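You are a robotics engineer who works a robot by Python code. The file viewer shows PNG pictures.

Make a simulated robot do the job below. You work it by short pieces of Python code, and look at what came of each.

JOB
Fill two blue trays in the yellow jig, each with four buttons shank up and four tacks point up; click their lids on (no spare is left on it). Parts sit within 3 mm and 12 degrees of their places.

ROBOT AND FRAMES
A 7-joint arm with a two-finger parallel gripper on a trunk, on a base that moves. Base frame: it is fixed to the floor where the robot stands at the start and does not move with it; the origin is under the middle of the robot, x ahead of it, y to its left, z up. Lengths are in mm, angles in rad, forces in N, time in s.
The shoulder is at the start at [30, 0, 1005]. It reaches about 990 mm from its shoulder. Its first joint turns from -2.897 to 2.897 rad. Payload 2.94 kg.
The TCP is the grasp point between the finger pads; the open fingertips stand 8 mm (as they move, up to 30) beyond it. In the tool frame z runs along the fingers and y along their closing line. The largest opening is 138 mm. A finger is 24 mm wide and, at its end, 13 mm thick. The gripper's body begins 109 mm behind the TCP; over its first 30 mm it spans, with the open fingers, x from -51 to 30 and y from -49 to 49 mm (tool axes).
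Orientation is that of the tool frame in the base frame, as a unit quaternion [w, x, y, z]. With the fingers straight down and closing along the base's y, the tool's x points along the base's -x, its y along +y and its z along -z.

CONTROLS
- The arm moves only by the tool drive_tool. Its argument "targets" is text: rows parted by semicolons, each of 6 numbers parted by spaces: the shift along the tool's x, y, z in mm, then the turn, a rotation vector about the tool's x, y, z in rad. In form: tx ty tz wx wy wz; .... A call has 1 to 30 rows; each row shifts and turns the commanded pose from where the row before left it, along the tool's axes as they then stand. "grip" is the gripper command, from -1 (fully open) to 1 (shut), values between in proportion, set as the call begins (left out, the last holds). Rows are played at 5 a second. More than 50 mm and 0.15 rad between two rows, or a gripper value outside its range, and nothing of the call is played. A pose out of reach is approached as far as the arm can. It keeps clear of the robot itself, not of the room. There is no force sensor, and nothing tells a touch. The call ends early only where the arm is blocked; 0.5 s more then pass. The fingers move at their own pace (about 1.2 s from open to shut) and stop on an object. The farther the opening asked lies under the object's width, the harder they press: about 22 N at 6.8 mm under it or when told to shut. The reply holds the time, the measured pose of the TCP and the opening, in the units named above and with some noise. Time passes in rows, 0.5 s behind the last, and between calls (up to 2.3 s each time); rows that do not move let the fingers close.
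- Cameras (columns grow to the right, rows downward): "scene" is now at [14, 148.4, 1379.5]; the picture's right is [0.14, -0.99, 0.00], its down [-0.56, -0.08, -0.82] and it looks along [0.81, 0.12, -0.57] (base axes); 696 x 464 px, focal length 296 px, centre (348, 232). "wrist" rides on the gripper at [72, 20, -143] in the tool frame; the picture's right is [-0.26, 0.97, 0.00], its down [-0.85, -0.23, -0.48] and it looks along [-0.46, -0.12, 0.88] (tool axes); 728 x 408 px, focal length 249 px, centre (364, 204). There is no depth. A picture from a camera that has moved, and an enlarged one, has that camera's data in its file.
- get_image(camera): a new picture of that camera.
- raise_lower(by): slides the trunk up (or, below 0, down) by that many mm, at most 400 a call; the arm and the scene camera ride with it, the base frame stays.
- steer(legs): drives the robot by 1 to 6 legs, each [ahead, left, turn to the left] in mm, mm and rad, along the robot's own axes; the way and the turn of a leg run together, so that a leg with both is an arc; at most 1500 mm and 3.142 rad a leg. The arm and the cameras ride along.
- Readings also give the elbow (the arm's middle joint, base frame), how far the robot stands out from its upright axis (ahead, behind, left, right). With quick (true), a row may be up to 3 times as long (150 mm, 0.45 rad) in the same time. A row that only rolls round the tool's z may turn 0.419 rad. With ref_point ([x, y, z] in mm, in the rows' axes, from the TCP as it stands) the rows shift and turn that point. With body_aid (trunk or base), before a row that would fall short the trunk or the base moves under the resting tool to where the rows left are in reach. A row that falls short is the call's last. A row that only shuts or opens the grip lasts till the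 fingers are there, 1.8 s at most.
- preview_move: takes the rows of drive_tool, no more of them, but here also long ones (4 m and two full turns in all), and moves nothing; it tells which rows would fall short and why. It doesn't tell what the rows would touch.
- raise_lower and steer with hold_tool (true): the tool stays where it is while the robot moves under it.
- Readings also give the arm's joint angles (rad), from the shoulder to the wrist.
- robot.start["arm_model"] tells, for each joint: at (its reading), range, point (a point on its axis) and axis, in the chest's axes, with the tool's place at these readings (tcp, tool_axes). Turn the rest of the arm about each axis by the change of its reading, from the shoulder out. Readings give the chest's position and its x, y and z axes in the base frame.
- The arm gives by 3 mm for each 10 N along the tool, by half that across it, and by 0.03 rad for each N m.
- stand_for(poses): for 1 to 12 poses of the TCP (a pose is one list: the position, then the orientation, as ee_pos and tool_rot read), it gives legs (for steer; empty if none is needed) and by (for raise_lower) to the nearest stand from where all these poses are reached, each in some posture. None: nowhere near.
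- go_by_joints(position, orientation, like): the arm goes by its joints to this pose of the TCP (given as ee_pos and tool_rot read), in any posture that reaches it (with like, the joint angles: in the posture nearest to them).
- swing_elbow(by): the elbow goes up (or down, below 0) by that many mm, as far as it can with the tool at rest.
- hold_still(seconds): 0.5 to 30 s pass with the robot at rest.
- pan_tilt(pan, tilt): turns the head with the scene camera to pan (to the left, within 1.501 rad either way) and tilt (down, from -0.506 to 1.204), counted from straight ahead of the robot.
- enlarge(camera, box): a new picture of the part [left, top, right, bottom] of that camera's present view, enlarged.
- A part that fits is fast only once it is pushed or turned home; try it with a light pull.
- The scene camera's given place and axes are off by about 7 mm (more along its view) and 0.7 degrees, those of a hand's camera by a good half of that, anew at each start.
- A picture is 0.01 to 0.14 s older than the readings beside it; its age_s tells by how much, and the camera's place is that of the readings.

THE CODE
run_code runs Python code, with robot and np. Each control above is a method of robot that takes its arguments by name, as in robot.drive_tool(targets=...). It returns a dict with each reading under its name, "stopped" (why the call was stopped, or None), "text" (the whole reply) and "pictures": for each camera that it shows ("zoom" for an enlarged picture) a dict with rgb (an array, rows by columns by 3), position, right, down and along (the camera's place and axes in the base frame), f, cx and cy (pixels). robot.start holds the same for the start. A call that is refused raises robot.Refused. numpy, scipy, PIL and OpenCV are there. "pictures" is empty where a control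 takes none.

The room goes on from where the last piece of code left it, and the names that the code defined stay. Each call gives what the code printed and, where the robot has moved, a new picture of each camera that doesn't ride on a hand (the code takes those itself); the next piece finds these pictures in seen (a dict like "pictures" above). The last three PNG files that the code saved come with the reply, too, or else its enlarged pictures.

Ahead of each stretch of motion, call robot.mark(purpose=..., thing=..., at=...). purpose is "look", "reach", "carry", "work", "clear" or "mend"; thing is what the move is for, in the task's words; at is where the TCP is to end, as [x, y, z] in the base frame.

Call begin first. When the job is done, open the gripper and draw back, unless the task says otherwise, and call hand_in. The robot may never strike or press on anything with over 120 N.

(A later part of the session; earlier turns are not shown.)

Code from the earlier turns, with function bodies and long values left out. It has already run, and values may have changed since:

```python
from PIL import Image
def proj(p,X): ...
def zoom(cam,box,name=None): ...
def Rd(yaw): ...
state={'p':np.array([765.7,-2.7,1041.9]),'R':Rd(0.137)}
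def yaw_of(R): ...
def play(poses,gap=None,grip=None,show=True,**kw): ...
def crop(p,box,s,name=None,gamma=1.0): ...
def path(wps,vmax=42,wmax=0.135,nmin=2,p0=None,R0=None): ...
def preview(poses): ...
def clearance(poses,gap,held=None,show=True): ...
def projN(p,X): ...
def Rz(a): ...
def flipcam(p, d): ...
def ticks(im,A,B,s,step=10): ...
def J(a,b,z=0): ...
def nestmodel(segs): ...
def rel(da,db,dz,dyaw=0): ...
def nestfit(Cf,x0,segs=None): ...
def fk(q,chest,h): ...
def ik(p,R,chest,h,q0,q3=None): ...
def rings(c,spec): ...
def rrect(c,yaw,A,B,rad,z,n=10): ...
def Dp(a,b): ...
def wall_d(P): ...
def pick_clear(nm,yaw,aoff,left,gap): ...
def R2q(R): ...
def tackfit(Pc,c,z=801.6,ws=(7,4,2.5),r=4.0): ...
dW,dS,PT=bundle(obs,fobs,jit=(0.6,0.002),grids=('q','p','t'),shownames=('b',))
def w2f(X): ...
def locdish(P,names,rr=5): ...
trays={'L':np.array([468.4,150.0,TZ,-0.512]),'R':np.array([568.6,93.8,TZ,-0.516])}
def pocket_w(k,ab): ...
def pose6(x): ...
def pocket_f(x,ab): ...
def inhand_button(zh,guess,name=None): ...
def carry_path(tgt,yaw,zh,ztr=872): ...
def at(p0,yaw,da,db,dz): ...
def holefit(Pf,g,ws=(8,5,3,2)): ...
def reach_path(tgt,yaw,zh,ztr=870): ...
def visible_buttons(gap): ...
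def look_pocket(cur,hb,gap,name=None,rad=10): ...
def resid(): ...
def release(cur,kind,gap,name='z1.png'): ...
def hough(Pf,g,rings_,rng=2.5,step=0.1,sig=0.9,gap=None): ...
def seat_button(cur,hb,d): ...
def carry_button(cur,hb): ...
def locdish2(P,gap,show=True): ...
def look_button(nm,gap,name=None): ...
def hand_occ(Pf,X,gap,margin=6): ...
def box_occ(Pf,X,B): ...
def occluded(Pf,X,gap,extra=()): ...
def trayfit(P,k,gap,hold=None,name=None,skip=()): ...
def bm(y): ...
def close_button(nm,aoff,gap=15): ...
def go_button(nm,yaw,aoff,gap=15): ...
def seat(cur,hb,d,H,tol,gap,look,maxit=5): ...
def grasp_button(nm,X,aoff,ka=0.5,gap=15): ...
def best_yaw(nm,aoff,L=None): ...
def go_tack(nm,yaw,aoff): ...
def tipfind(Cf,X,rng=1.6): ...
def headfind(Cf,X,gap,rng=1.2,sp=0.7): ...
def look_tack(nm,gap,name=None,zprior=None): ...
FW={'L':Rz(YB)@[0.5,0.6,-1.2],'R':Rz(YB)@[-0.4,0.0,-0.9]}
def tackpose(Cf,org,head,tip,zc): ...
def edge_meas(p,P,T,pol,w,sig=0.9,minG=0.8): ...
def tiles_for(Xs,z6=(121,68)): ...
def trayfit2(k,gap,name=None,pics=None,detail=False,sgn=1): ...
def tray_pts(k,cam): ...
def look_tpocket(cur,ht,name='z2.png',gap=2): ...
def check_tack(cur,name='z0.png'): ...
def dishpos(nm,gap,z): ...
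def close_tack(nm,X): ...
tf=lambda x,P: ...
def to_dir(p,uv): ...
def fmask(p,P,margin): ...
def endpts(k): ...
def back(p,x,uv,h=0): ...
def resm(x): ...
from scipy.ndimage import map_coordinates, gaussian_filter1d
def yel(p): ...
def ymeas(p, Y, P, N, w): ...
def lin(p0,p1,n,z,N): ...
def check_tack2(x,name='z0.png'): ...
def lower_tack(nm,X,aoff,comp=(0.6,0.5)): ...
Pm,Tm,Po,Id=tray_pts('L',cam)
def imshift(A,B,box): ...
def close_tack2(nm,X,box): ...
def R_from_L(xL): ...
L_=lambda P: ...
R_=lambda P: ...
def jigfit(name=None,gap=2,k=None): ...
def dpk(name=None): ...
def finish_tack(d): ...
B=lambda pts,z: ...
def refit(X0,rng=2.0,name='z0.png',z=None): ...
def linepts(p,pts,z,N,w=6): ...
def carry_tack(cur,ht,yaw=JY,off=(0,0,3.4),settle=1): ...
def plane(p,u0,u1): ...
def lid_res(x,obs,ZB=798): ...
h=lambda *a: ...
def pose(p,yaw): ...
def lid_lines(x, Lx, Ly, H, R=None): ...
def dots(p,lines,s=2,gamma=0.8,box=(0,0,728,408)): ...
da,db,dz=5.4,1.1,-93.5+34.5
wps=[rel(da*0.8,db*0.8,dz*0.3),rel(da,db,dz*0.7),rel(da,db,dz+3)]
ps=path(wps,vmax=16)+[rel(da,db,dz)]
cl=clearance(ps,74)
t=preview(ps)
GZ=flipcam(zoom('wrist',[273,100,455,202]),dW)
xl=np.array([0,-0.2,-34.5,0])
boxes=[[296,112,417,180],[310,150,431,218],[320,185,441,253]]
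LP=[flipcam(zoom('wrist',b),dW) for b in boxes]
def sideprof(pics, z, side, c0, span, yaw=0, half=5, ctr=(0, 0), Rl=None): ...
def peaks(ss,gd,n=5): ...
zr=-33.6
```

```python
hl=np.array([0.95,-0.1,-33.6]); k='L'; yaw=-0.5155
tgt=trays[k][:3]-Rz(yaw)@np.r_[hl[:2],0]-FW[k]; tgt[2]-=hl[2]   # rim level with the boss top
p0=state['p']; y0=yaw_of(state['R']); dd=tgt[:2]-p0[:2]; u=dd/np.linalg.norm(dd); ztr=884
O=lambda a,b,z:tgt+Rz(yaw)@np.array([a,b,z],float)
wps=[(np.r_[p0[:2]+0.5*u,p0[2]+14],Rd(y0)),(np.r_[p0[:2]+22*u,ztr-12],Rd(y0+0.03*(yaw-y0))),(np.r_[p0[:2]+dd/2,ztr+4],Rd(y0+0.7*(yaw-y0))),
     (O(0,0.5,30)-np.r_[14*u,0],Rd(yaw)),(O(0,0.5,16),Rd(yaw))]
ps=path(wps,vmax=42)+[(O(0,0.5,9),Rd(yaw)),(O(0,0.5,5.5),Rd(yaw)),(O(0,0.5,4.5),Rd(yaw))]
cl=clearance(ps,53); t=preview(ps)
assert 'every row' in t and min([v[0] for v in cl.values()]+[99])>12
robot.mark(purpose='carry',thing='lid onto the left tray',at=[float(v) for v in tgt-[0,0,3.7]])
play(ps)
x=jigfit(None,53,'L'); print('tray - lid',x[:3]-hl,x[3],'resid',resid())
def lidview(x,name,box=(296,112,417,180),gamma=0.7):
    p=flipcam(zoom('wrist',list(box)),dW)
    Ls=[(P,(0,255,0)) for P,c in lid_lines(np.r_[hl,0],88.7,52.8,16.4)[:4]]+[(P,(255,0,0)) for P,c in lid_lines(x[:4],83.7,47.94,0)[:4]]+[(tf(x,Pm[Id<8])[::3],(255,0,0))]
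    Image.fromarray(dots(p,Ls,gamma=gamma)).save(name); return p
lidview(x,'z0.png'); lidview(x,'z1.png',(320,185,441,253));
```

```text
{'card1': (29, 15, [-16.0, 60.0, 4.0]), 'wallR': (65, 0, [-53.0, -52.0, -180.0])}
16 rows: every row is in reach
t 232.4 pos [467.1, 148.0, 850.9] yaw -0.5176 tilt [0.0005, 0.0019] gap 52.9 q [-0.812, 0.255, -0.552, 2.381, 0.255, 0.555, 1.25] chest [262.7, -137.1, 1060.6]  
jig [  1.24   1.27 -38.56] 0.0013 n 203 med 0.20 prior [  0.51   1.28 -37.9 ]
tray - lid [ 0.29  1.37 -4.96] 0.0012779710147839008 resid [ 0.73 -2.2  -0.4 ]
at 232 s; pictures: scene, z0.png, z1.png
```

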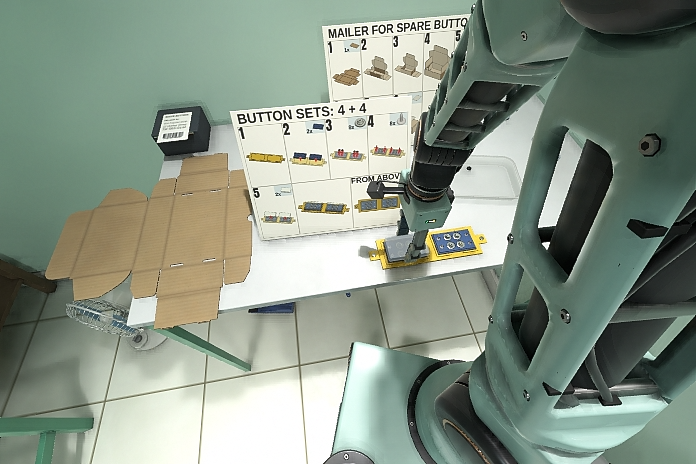

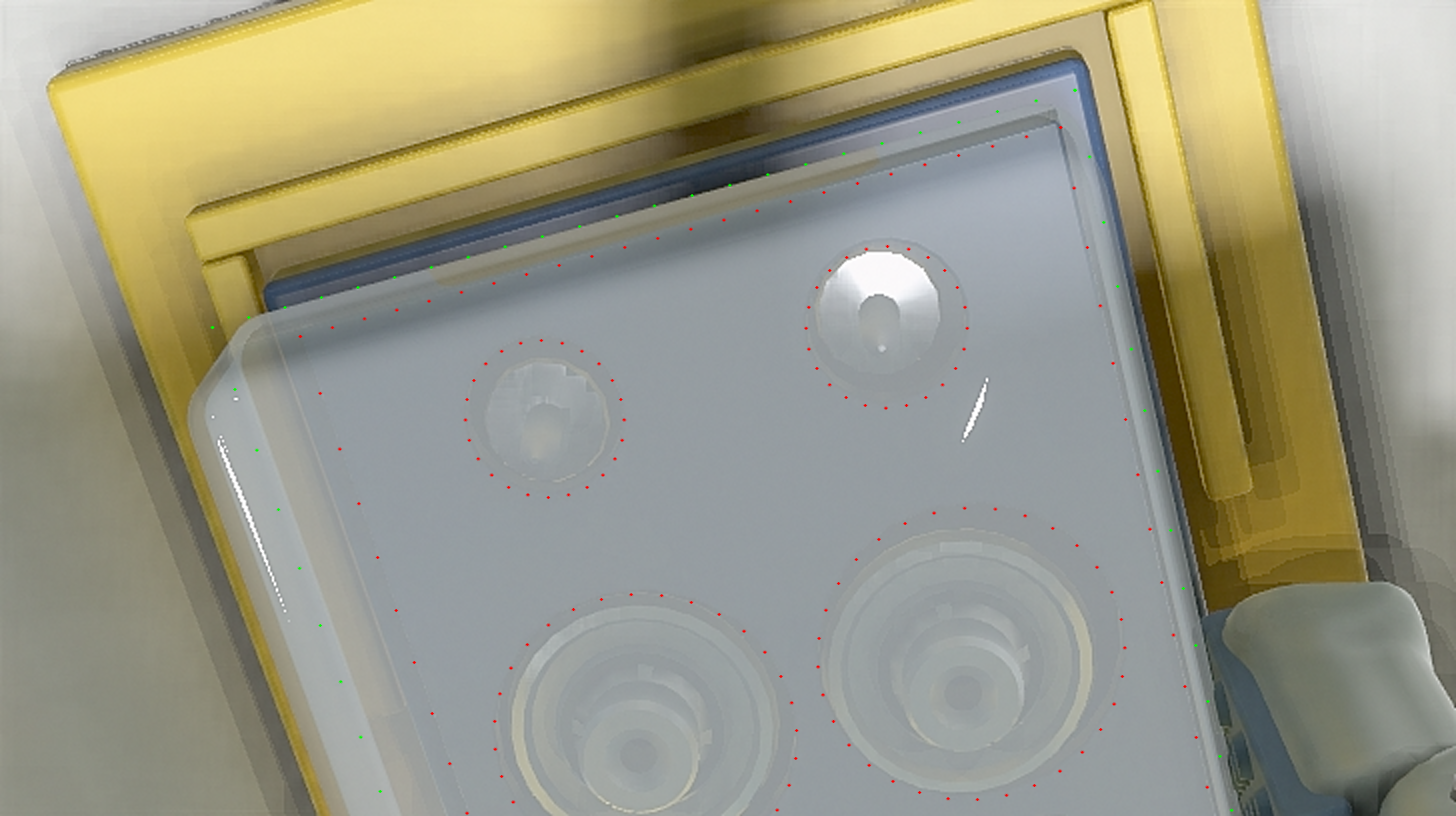

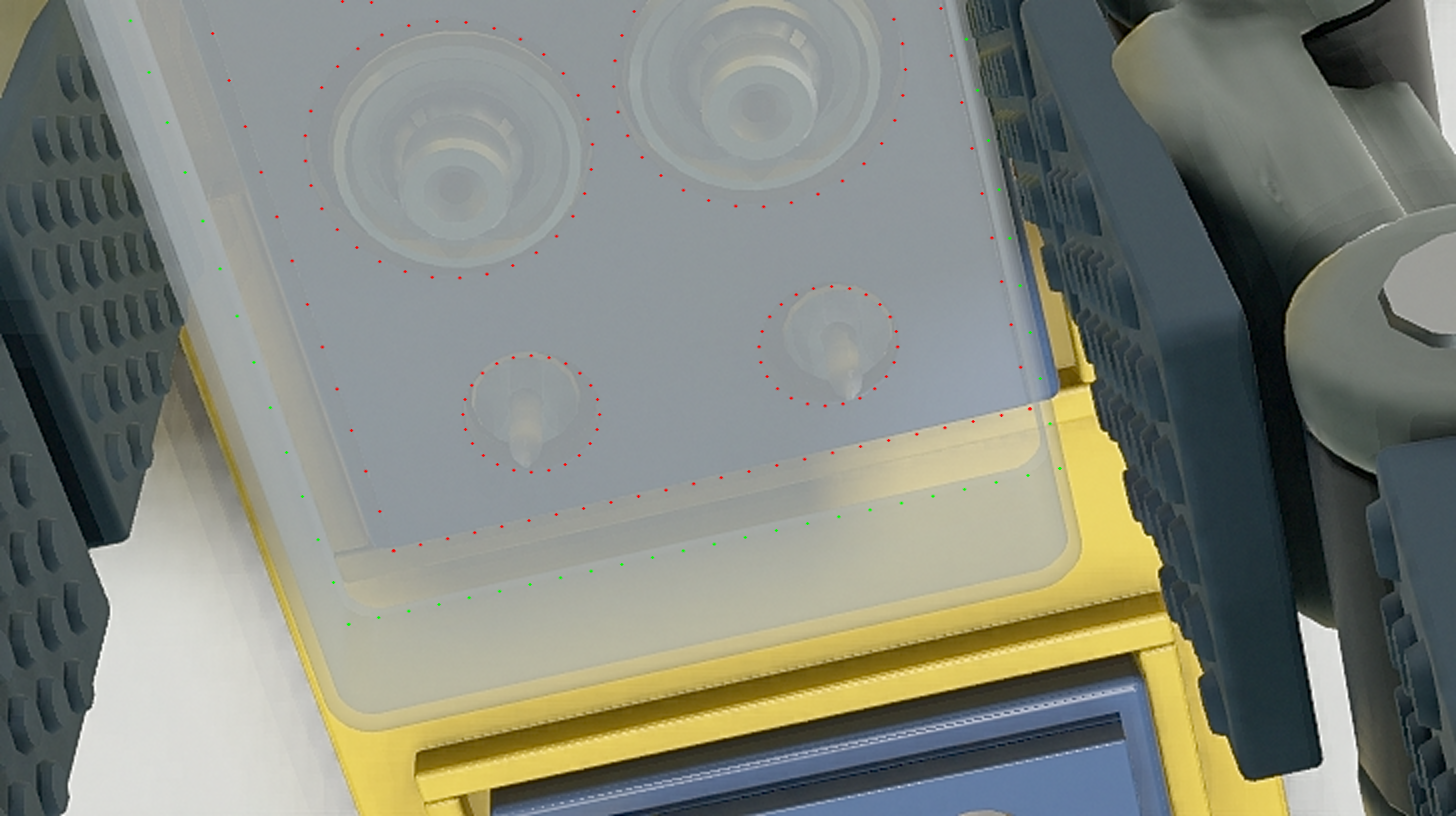

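```python
play([rel(0,0.9,-2.6),rel(0,1.0,-4.0)])
x=jigfit(None,53,'L'); x[0]-=0.3; print('tray - lid',x[:3]-hl,x[3],'resid',resid()); lidview(x,'z0.png');
```

```text
t 233.0 pos [467.8, 150.2, 847.9] yaw -0.5176 tilt [-0.0014, 0.0024] gap 52.9 q [-0.801, 0.271, -0.543, 2.375, 0.271, 0.55, 1.236] chest [262.7, -137.0, 1060.6]  
jig [  1.17  -1.06 -34.89] 0.0013 n 202 med 0.23 prior [  0.75  -0.35 -34.4 ]
tray - lid [-0.08 -0.96 -1.29] 0.0012651721311135906 resid [ 0.26 -0.94  0.6 ]
at 233 s; pictures: scene, z0.png
```

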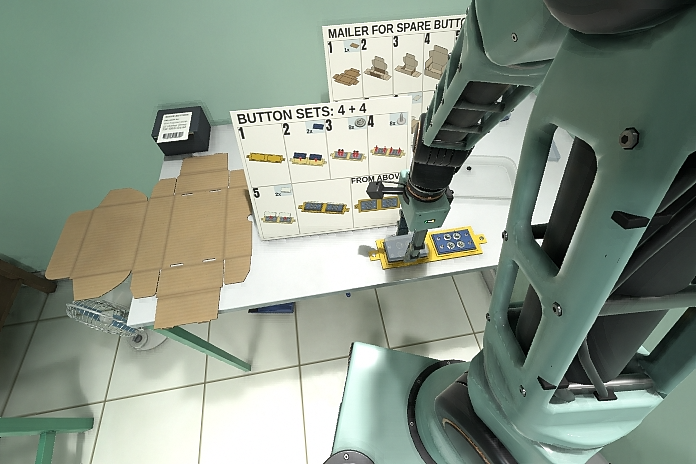

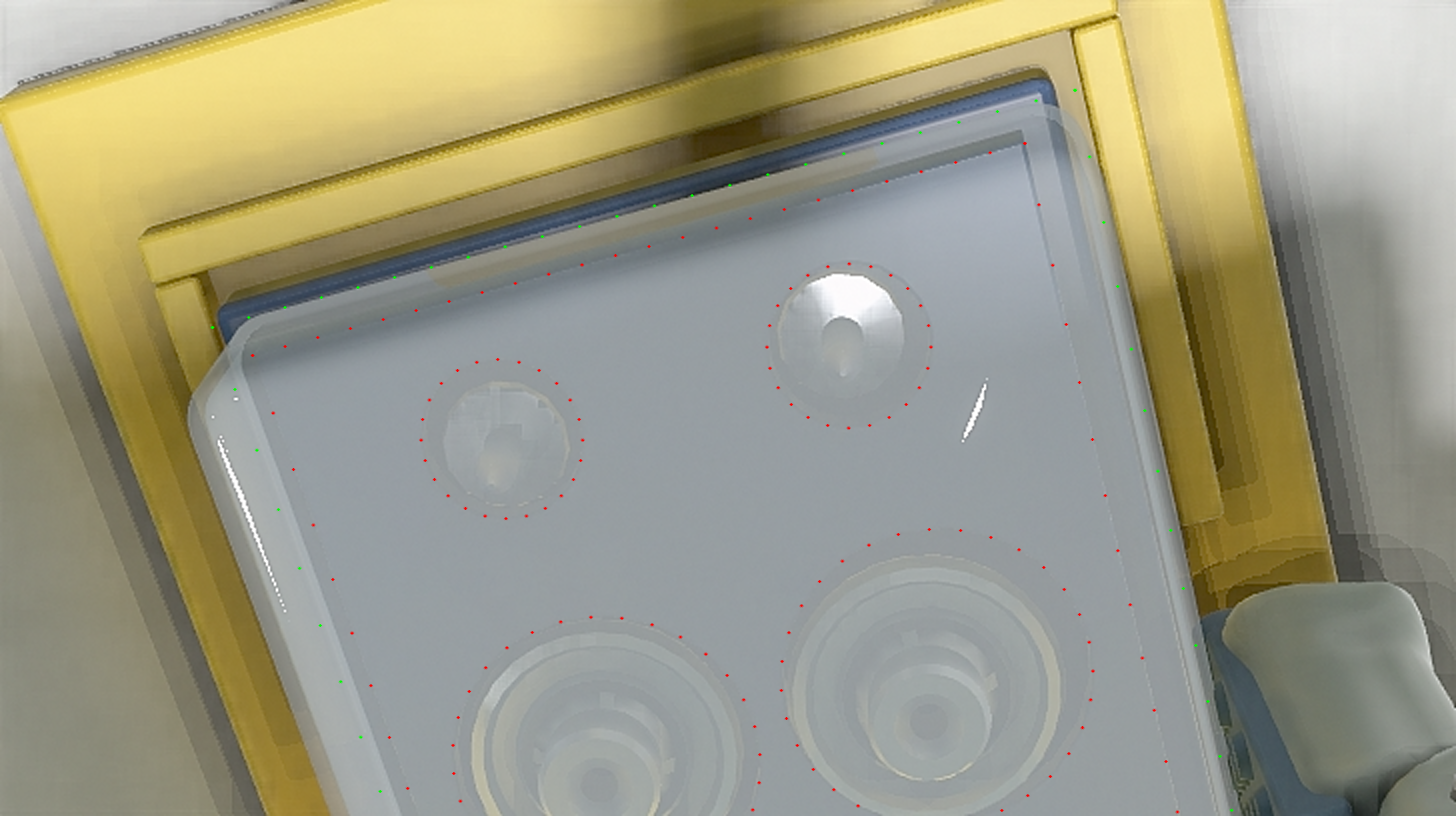

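```python
play([rel(0,-0.55,-1.2),rel(0,-0.6,-3.6)])
x=jigfit(None,53,'L'); x[0]-=0.3; print('tray - lid',x[:3]-hl,x[3],'resid',resid()); lidview(x,'z0.png');
```

```text
t 233.7 pos [468.7, 150.7, 846.0] yaw -0.5176 tilt [-0.0014, 0.0024] gap 52.9 q [-0.798, 0.274, -0.539, 2.374, 0.274, 0.548, 1.23] chest [262.3, -137.2, 1060.8]  
jig [  1.12  -1.03 -34.33] 0.0011 n 196 med 0.22 prior [  0.48  -0.49 -31.65]
tray - lid [-0.13 -0.93 -0.73] 0.001103730829903199 resid [0.79 0.53 2.3 ]
at 234 s; pictures: scene, z0.png
```

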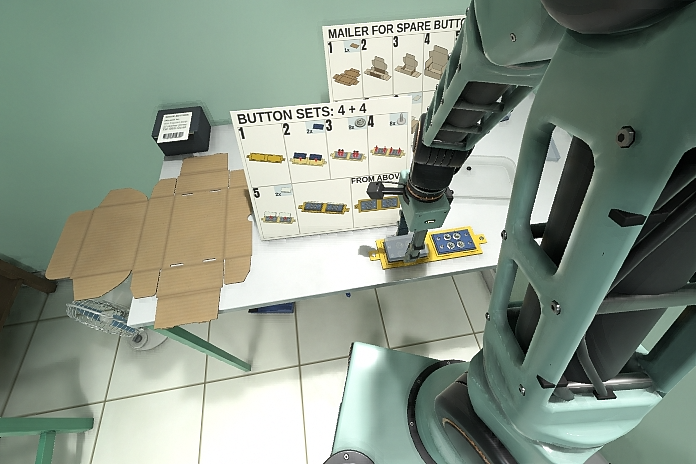

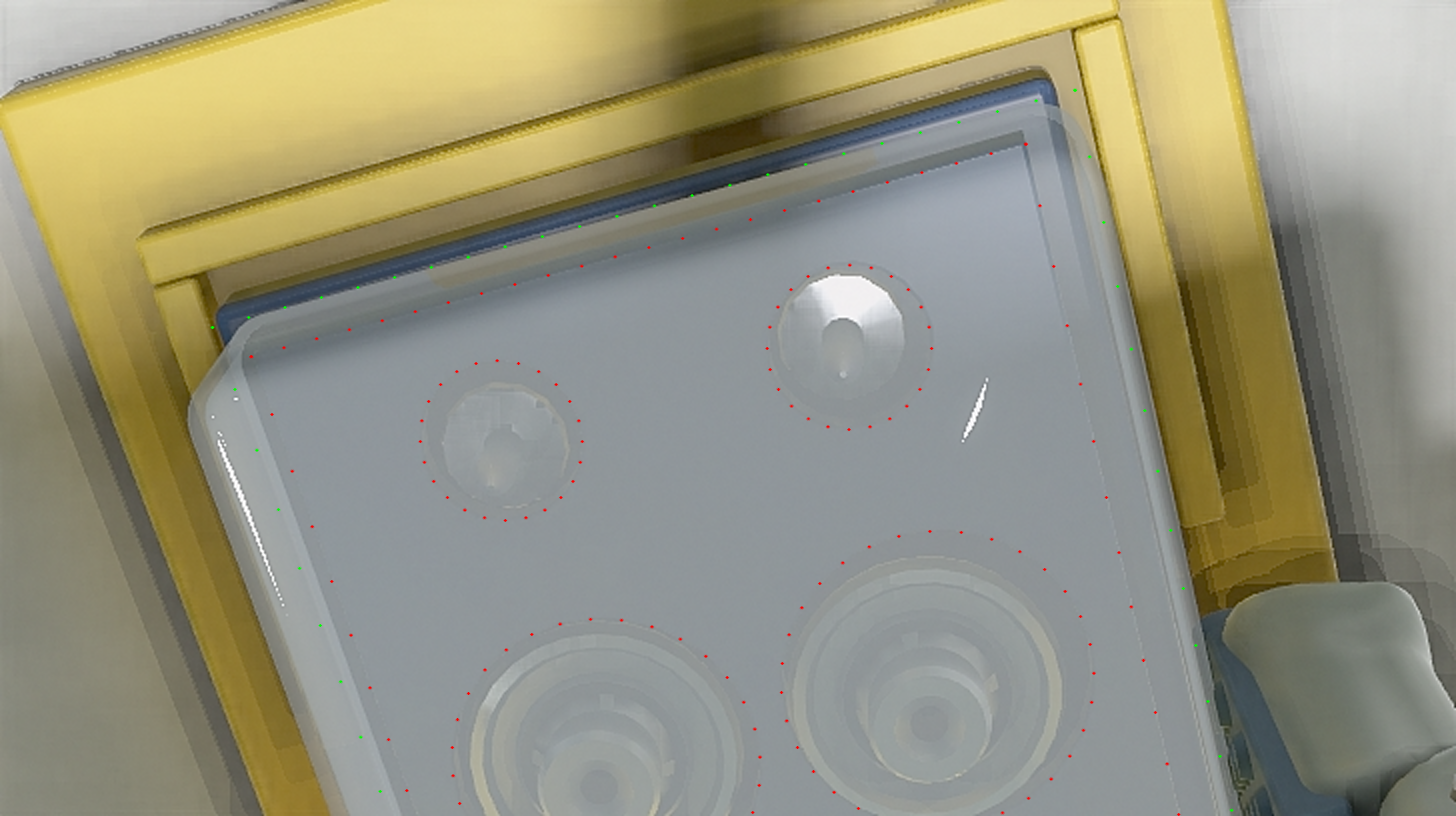

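```python
play([rel(0,-0.1,2.6),rel(-0.05,-0.35,2.6)])
x=jigfit(None,53,'L'); x[0]-=0.3; print('tray - lid',x[:3]-hl,x[3],'resid',resid()); lidview(x,'z0.png');
```

```text
t 234.1 pos [468.7, 150.7, 846.0] yaw -0.5176 tilt [-0.0014, 0.0024] gap 52.9 q [-0.801, 0.272, -0.541, 2.374, 0.271, 0.55, 1.236] chest [262.7, -137.1, 1060.5]  
jig [  1.12  -0.69 -34.38] 0.0013 n 196 med 0.22 prior [  0.51  -0.31 -32.95]
tray - lid [-0.13 -0.59 -0.78] 0.0012585585124766313 resid [ 0.84  0.88 -0.3 ]
at 234 s; pictures: scene, z0.png
```

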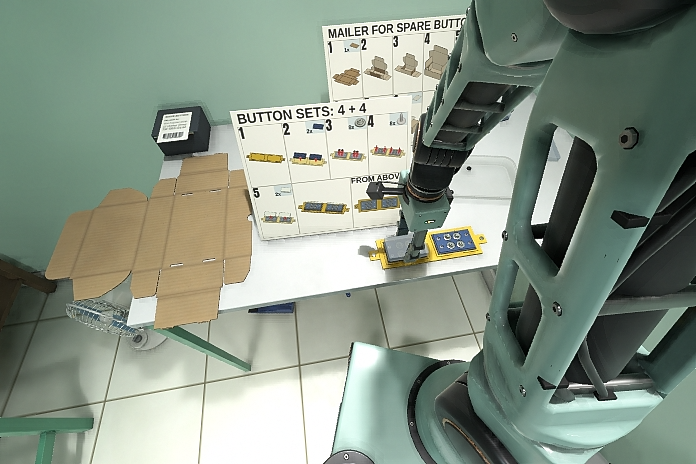

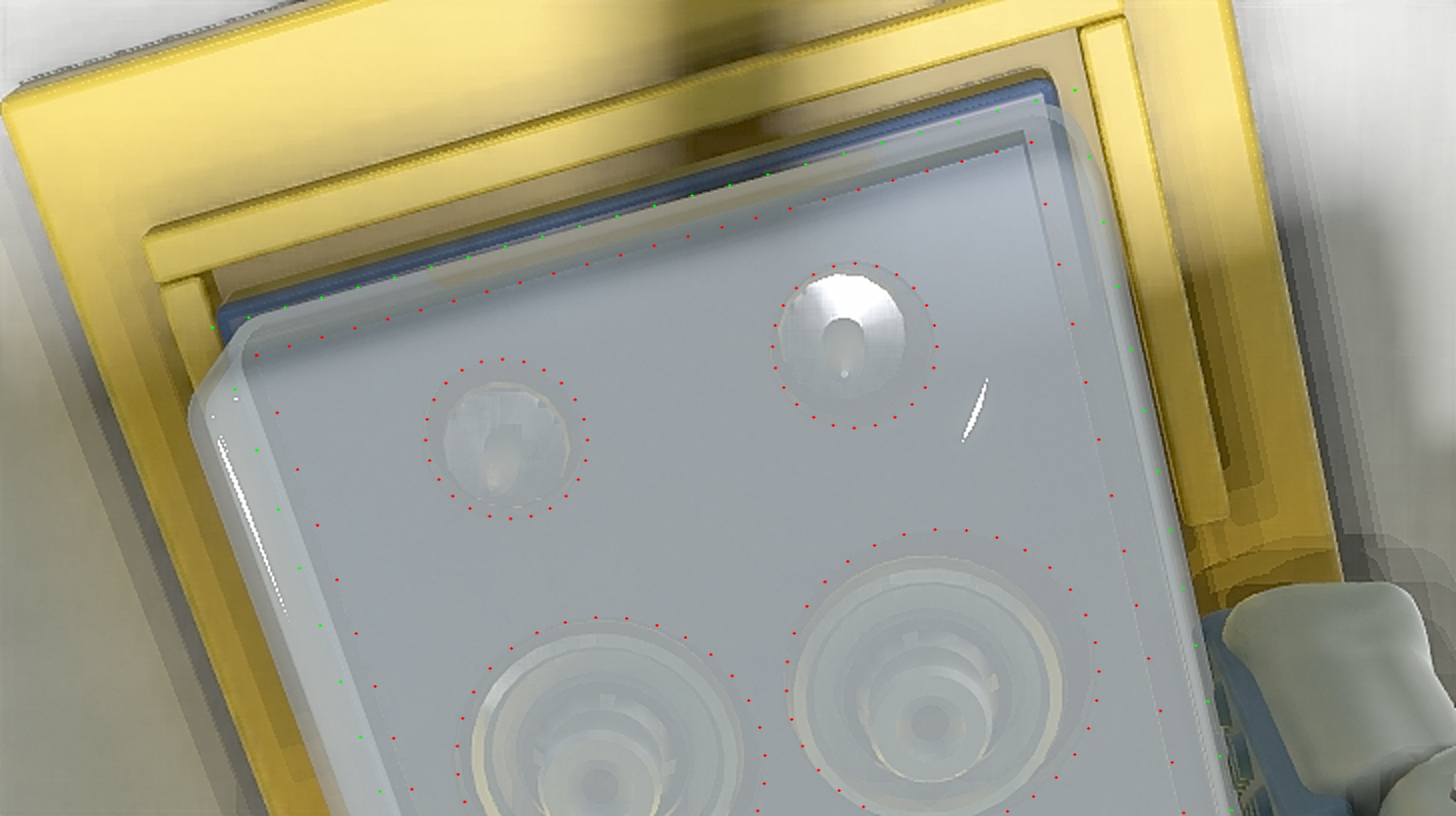

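```python
def tray_through(x,pics=None):
    pics=pics or [flipcam(zoom('wrist',b),dW) for b in boxes]
    out={}
    for nm_,side,c0,spans in(('near','a',-41.85,[(-20,-10),(10,21)]),('far','a',41.85,[(-20,-10),(10,20)]),('right','b',23.97,[(-39,-25),(25,39)]),('left','b',-23.97,[(-39,-25),(25,39)])):
        for sp in spans:
            ss,v,gd=sideprof(pics,x[2],side,c0,sp,half=2.0,ctr=x[:2],yaw=x[3]); print(nm_,sp,peaks(ss-c0,gd,4))
    return pics
tray_through(x)
play([rel(0,-0.1,0.7),rel(0,-0.5,0.7)])
x=jigfit(None,53,'L'); x[0]-=0.3; x[1]-=0.33; print('tray - lid',x[:3]-hl,x[3],'resid',resid()); lidview(x,'z0.png'); tray_through(x);
```

```text
near (-20, -10) [(-1.52, -48.3), (-0.72, -30.0), (0.72, 28.5), (1.12, 35.3)]
near (10, 21) [(-1.44, -44.5), (-0.84, -118.0), (-0.0, 154.4), (1.12, 31.4)]
far (-20, -10) [(-0.04, 23.3), (0.2, -5.7), (0.88, 14.3), (1.92, 10.1)]
far (10, 20) [(-0.28, -20.9), (-0.04, 125.6), (0.84, 14.8), (1.88, -24.4)]
right (-39, -25) [(-0.52, -49.7), (-0.32, 30.3), (-0.12, -14.7), (1.24, -35.6)]
right (25, 39) [(-0.48, -10.3), (-0.28, 14.4), (-0.12, -14.9), (1.88, -21.7)]
left (-39, -25) [(-1.68, 11.9), (-1.16, -120.6), (-0.92, 8.1), (-0.24, 12.4)]
left (25, 39) [(-1.64, 10.8), (-1.4, -105.4), (-1.12, 6.1), (-0.2, 14.1)]
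t 234.7 pos [468.4, 150.4, 846.1] yaw -0.5176 tilt [0.0005, 0.0019] gap 52.9 q [-0.801, 0.271, -0.541, 2.377, 0.271, 0.546, 1.234] chest [262.7, -137.1, 1060.6]  
jig [  1.15  -0.62 -34.38] 0.001 n 200 med 0.22 prior [  0.56   0.14 -33.35]
tray - lid [-0.1  -0.85 -0.78] 0.0010370038390021 resid [ 0.73  0.98 -0.9 ]
near (-20, -10) [(-1.56, -52.5), (-0.72, -34.4), (0.72, 30.7), (1.12, 37.9)]
near (10, 21) [(-1.48, -47.9), (-0.84, -127.5), (-0.04, 166.8), (1.08, 33.9)]
far (-20, -10) [(-0.08, 24.9), (0.16, -6.0), (0.88, 12.4), (1.92, 8.6)]
far (10, 20) [(-0.36, -20.2), (-0.08, 117.2), (0.16, -13.5), (1.88, -23.0)]
right (-39, -25) [(-0.2, -51.8), (-0.0, 32.4), (0.16, -15.1), (1.56, -39.7)]
right (25, 39) [(-0.2, -9.4), (-0.0, 12.9), (0.16, -13.7), (1.68, -10.0)]
left (-39, -25) [(-1.4, 11.3), (-0.92, -125.1), (-0.68, 8.7), (0.08, 13.3)]
left (25, 39) [(-1.8, 9.7), (-1.36, 8.9), (-1.12, -102.1), (0.08, 15.0)]
at 235 s; pictures: scene, z0.png
```

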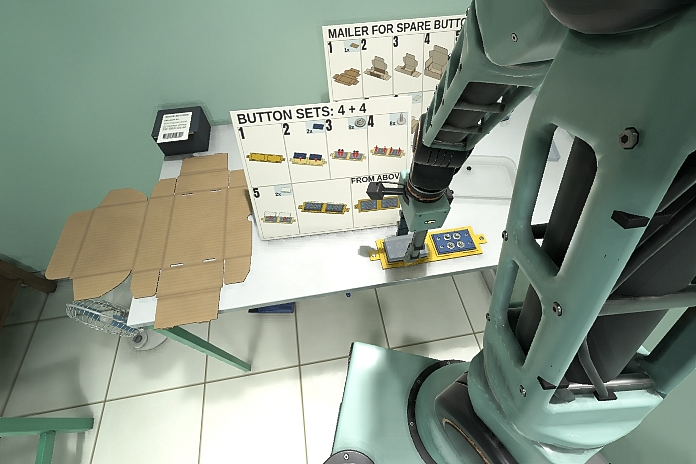

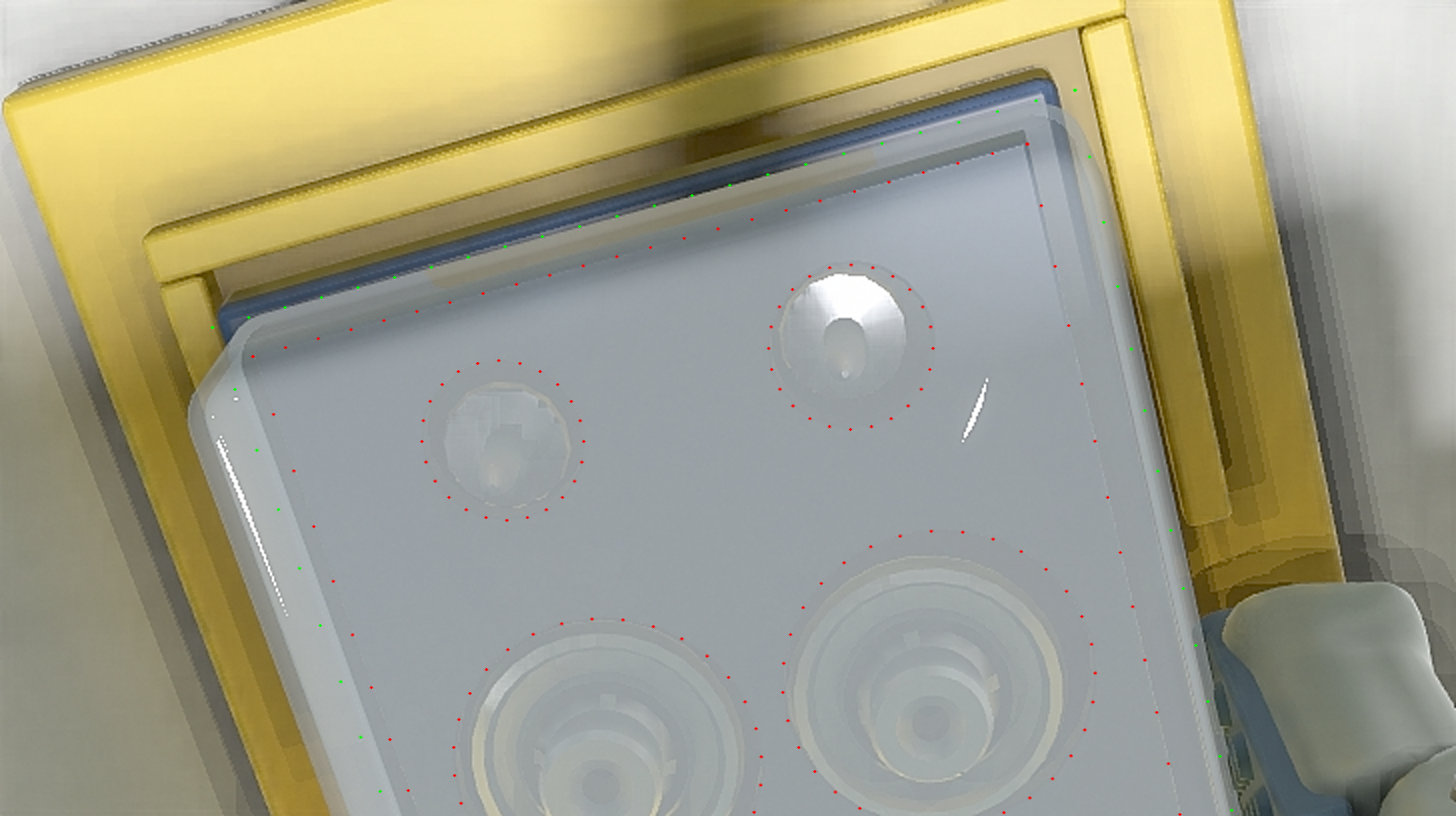

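```python
play([rel(0,0,1.3)])
def dlid(name='z0.png',corr_=(-0.3,-0.33)):
    x=jigfit(None,53,'L'); x[:2]+=corr_; print('tray - lid',x[:3]-hl,'yaw %.4f'%x[3],'resid',resid())
    if name: lidview(x,name)
    return x
x=dlid()
```

```text
t 235.4 pos [467.6, 148.7, 849.3] yaw -0.5176 tilt [0.0005, 0.0019] gap 52.9 q [-0.805, 0.265, -0.545, 2.379, 0.265, 0.55, 1.241] chest [262.7, -137.0, 1060.6]  
jig [  1.22  -0.29 -35.69] 0.0011 n 201 med 0.21 prior [  0.49   1.08 -35.6 ]
tray - lid [-0.03 -0.52 -2.09] yaw 0.0011 resid [ 0.87 -0.9   1.  ]
at 235 s; pictures: scene, z0.png
```

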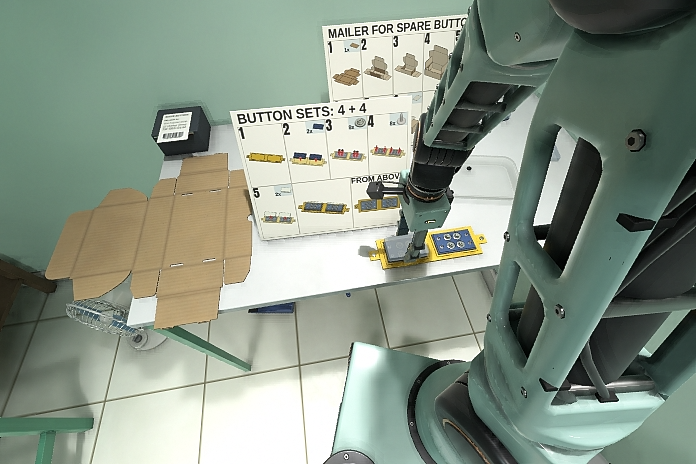

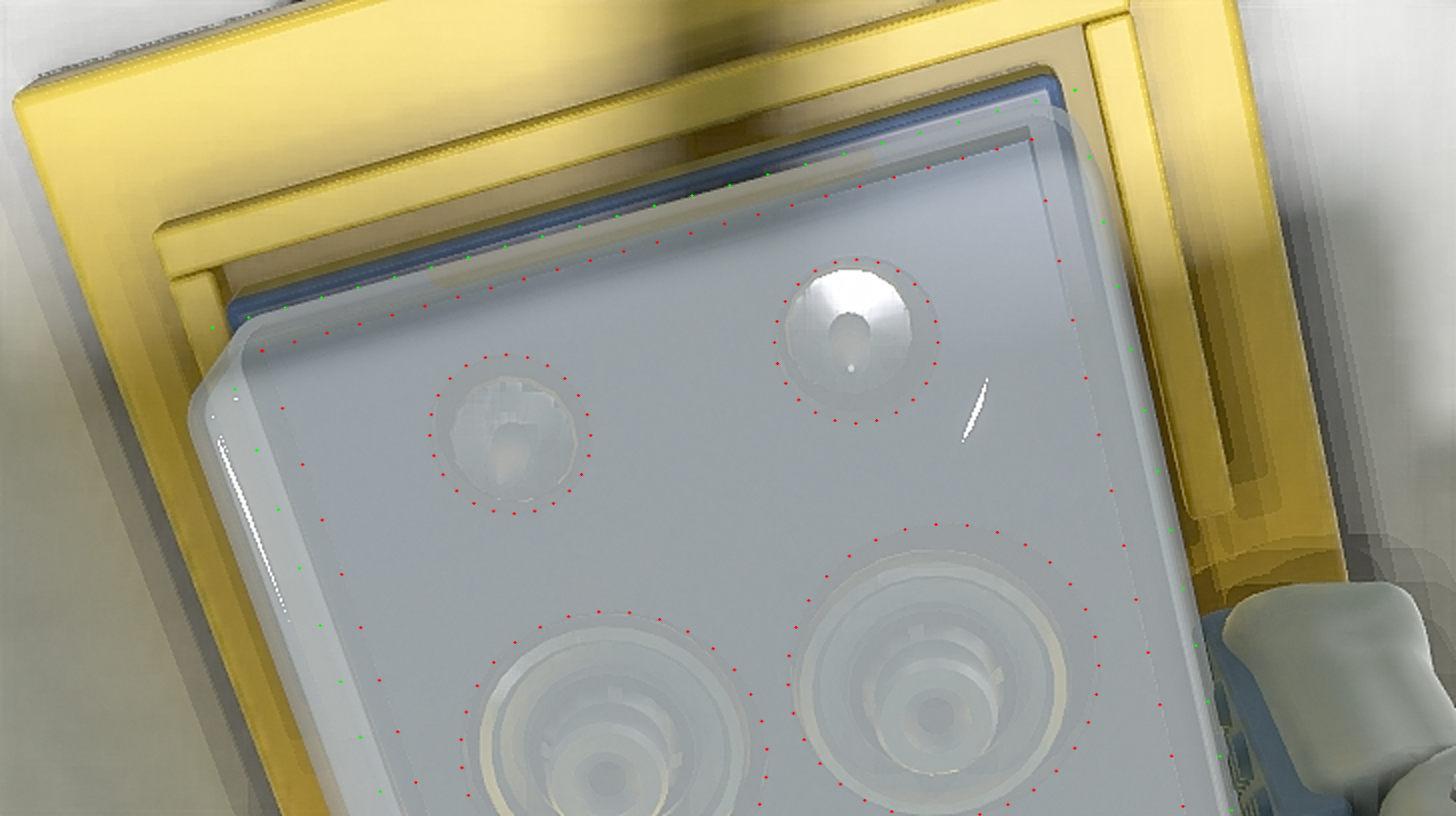

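```python
play([rel(0,-0.5,-0.9)]); x=dlid()
```

```text
t 236.0 pos [467.2, 149.7, 847.0] yaw -0.5176 tilt [0.0005, 0.0019] gap 52.9 q [-0.803, 0.269, -0.543, 2.379, 0.269, 0.545, 1.237] chest [262.7, -137.1, 1060.6]  
jig [  1.35   0.1  -34.65] 0.0012 n 200 med 0.22 prior [  0.91   0.99 -34.  ]
tray - lid [ 0.1  -0.13 -1.05] yaw 0.0012 resid [ 0.03  0.27 -0.4 ]
at 236 s; pictures: scene, z0.png
```

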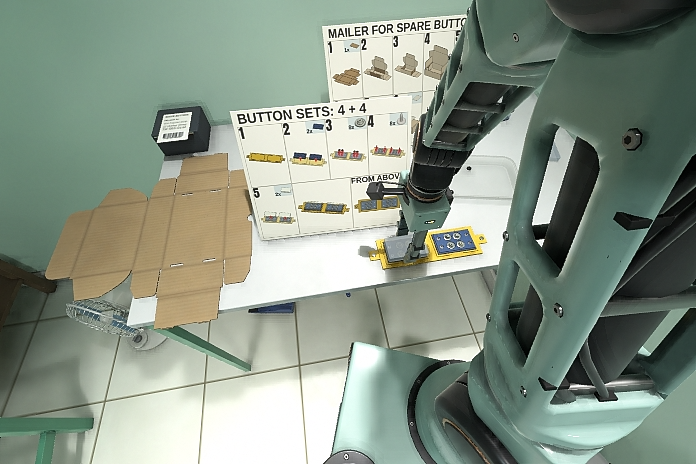

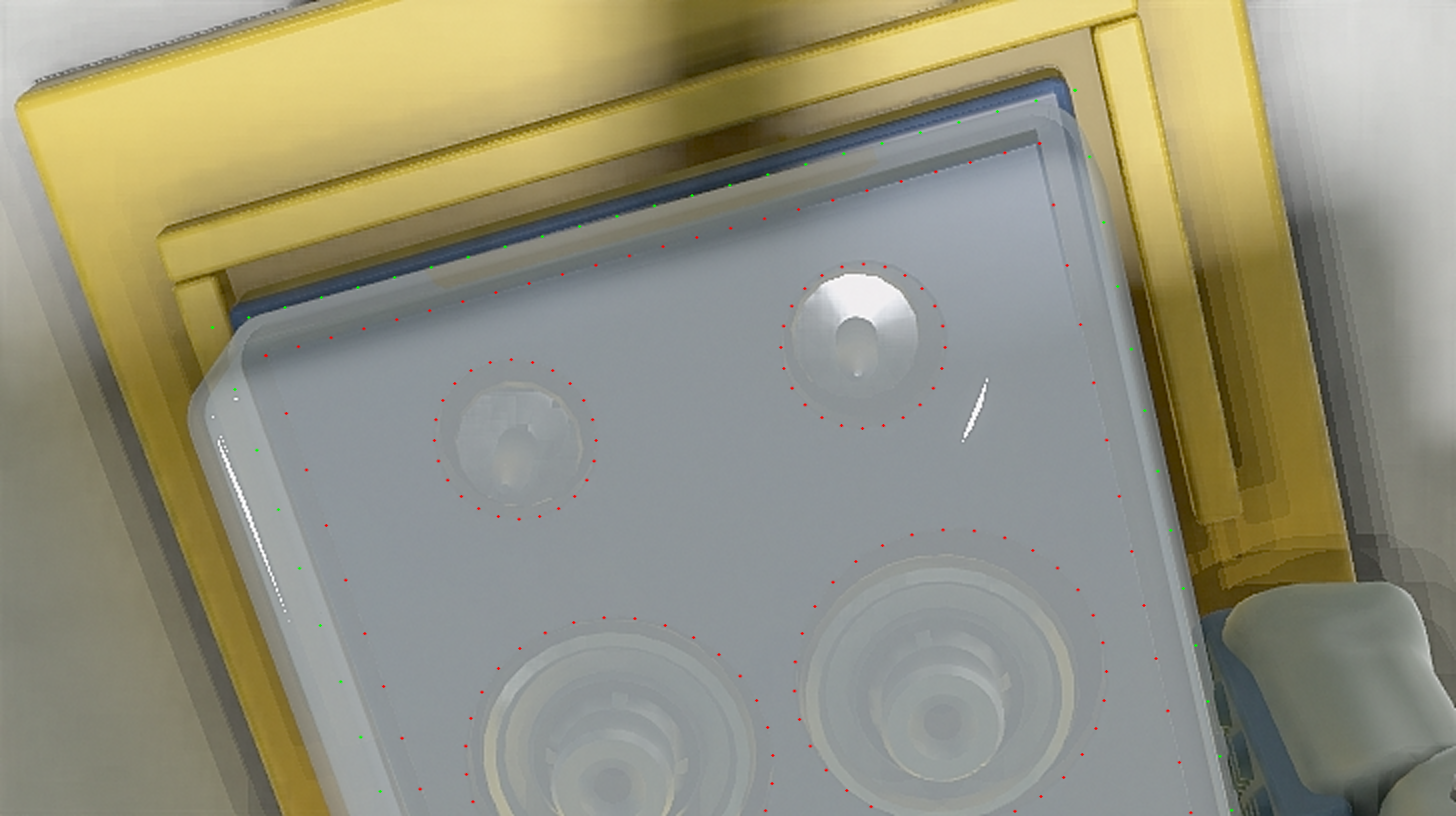

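```python
play([rel(0,0,-1.2),rel(0,0,-3.0)]); x=dlid()
```

```text
t 236.8 pos [466.8, 151.1, 842.8] yaw -0.5176 tilt [0.001, 0.0039] gap 52.9 q [-0.796, 0.276, -0.536, 2.384, 0.281, 0.531, 1.227] chest [262.7, -136.9, 1060.6]  
jig [  1.55   0.12 -31.11] 0.001 n 195 med 0.19 prior [  1.43   0.48 -30.4 ]
tray - lid [ 0.3  -0.11  2.49] yaw 0.0010 resid [-1.01  1.3  -1.6 ]
at 237 s; pictures: scene, z0.png
```

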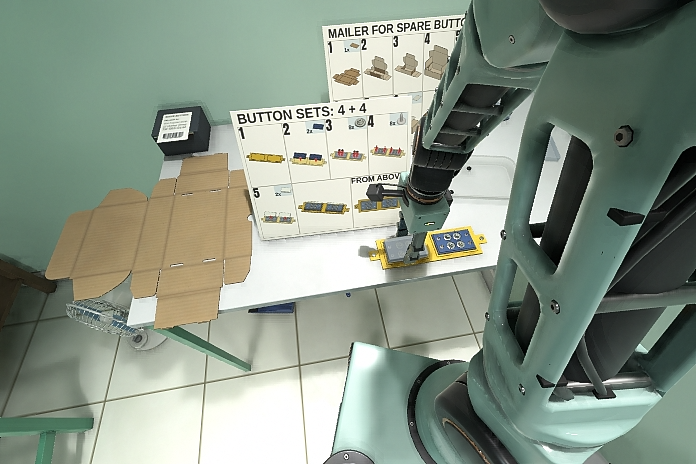

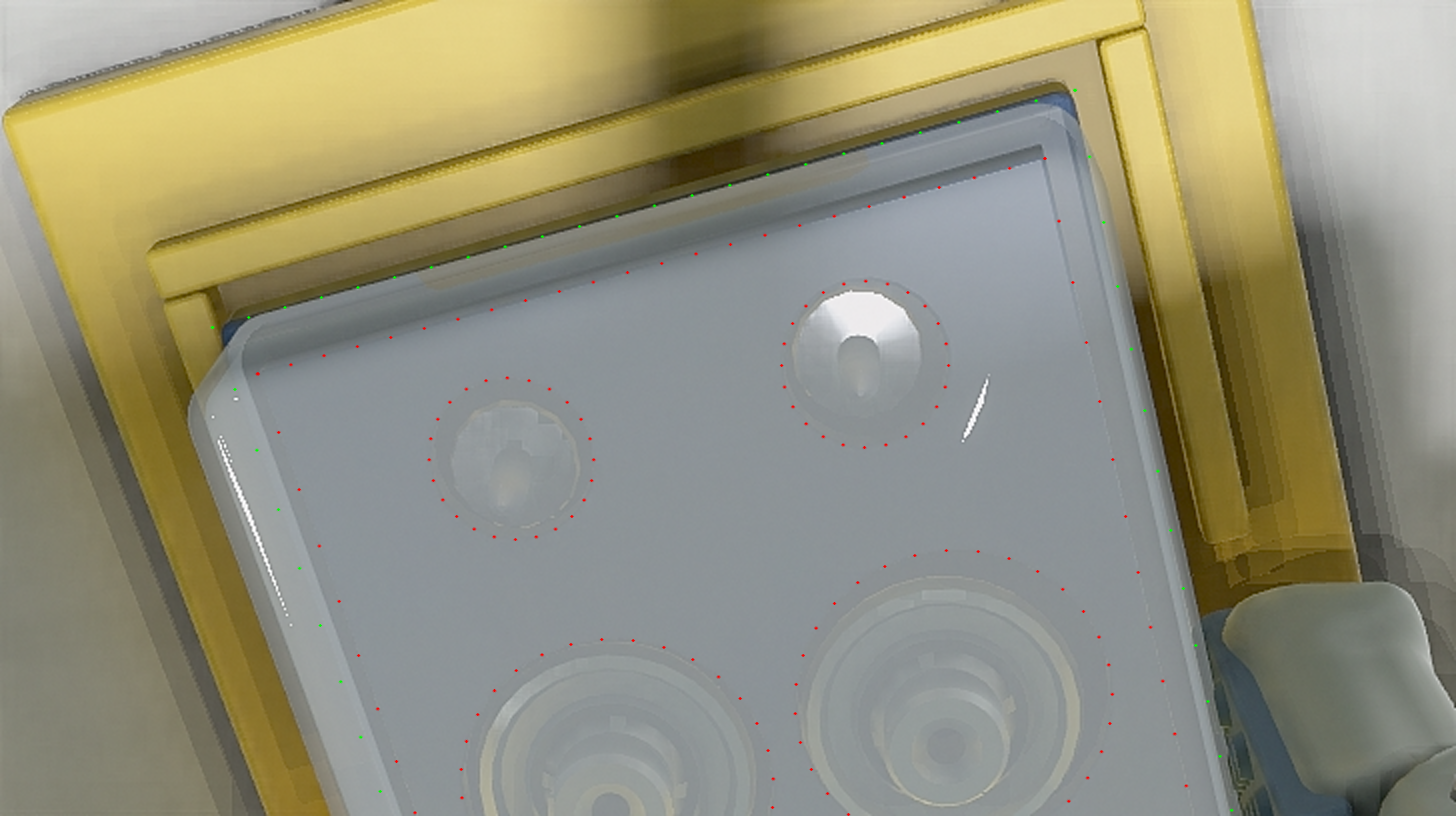

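```python
robot.mark(purpose='work',thing='press the left lid home',at=[float(v) for v in state['m']-[0,0,1]])
z_free=state['p'][2]
play([rel(0,0,-3),rel(0,0,-6),rel(0,0,-8.5),rel(0,0,-8.5)]); x=dlid(); lidview(x,'z1.png',(320,185,441,253));
```

```text
t 237.6 pos [466.8, 151.1, 842.3] yaw -0.5157 tilt [0.001, 0.0039] gap 52.9 q [-0.791, 0.281, -0.531, 2.382, 0.288, 0.529, 1.22] chest [261.9, -139.5, 1062.1]  
jig [  1.54   0.07 -30.58] 0.0014 n 374 med 0.17 prior [  1.43   0.48 -25.9 ]
tray - lid [ 0.29 -0.16  3.02] yaw 0.0014 resid [-1.01  1.3   6.4 ]
at 238 s; pictures: scene, z0.png, z1.png
```

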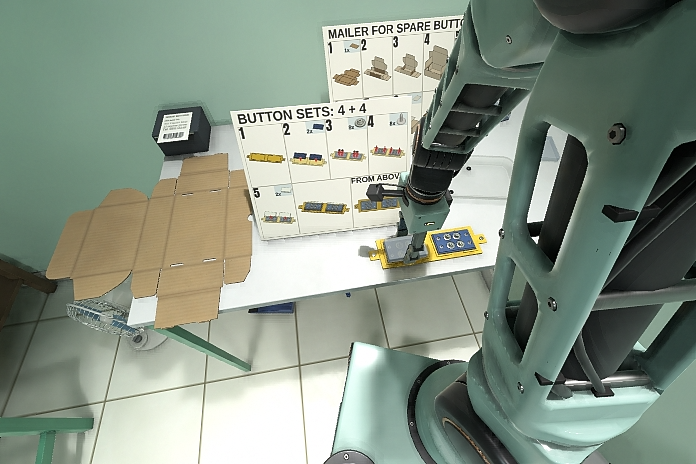

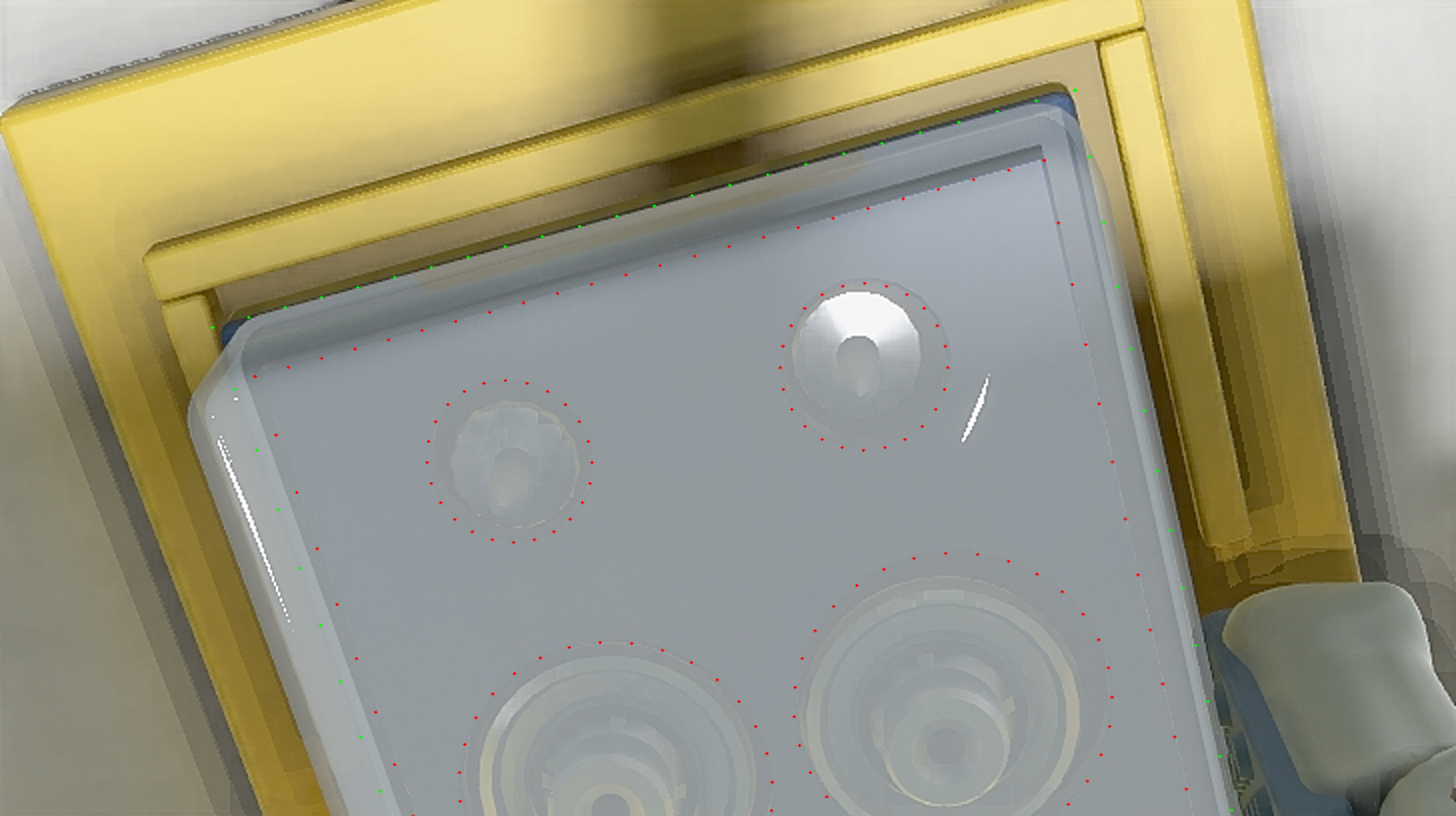

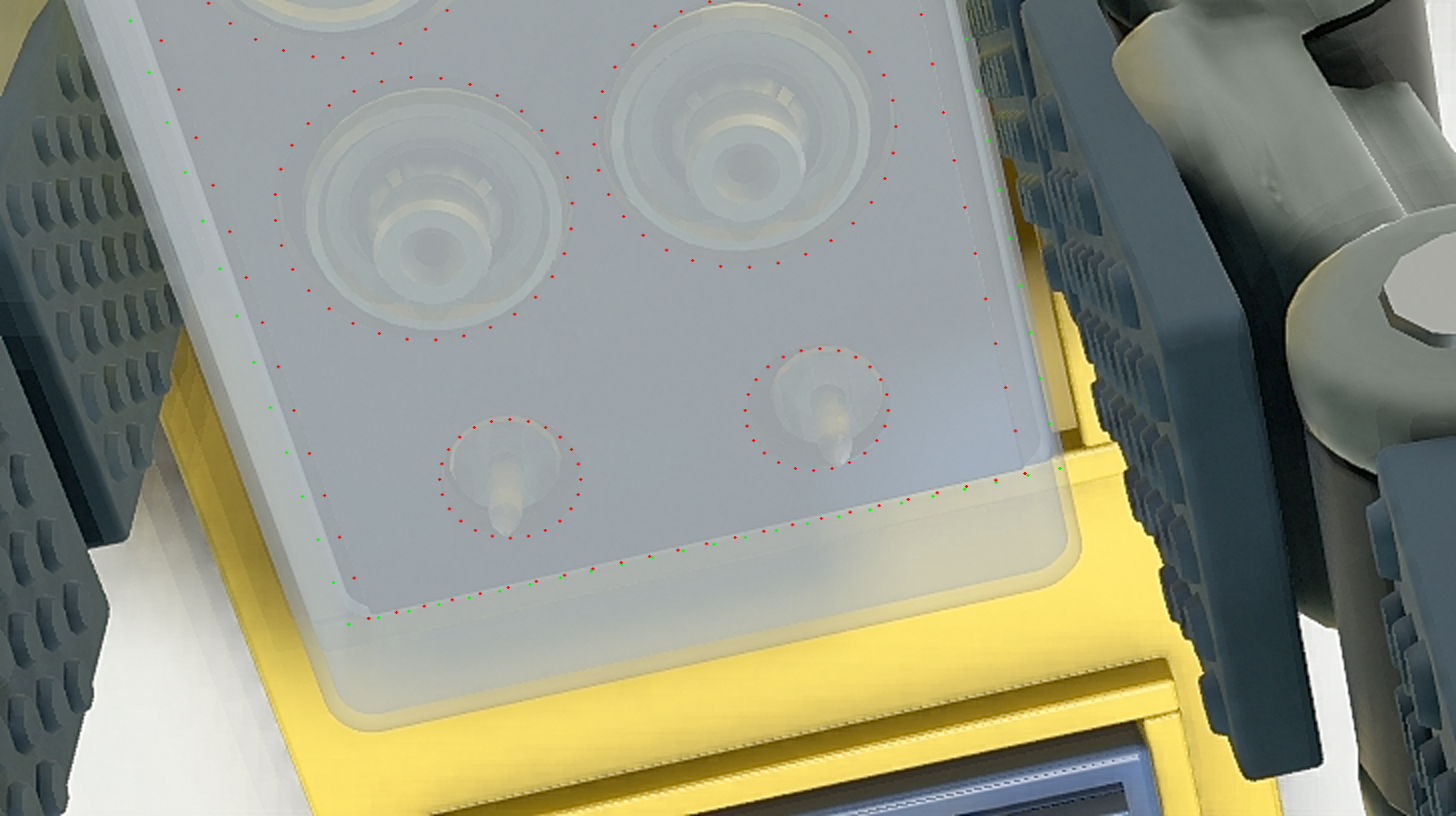

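```python
PP=[flipcam(zoom('wrist',b),dW) for b in boxes]; xp=x.copy()
robot.mark(purpose='work',thing='light pull on the left lid',at=[float(v) for v in state['m']+[0,0,2]])
play([rel(0,0,4),rel(0,0,8),rel(0,0,10.3)]); x=dlid()
PQ=[flipcam(zoom('wrist',b),dW) for b in boxes]
print('tack shift near',imshift(PP[0],PQ[0],[385,135,475,230]),'far',imshift(PP[2],PQ[2],[370,165,450,240]))
print('expected if tray stayed',proj(PQ[0],tf(x,np.array([-33,11,0.])))-proj(PP[0],tf(xp,np.array([-33,11,0.]))),proj(PQ[2],tf(x,np.array([33,11,0.])))-proj(PP[2],tf(xp,np.array([33,11,0.]))))
zoom('scene',[370,215,457,273],'z1.png');
```

```text
t 238.6 pos [466.2, 150.5, 846.5] yaw -0.5157 tilt [0.001, 0.0039] gap 52.9 q [-0.799, 0.267, -0.538, 2.386, 0.272, 0.536, 1.236] chest [263.1, -136.4, 1060.8]  
jig [  1.82   0.11 -33.11] 0.0014 n 200 med 0.17 prior [  1.54   0.89 -33.15]
tray - lid [ 0.57 -0.12  0.49] yaw 0.0014 resid [-1.23  0.48  0.3 ]
tack shift near [ 0.18 -0.16] far [ 0.08 -0.27]
expected if tray stayed [ 0.67 -3.24] [-0.78 -7.92]
at 239 s; pictures: scene, z0.png, z1.png
```

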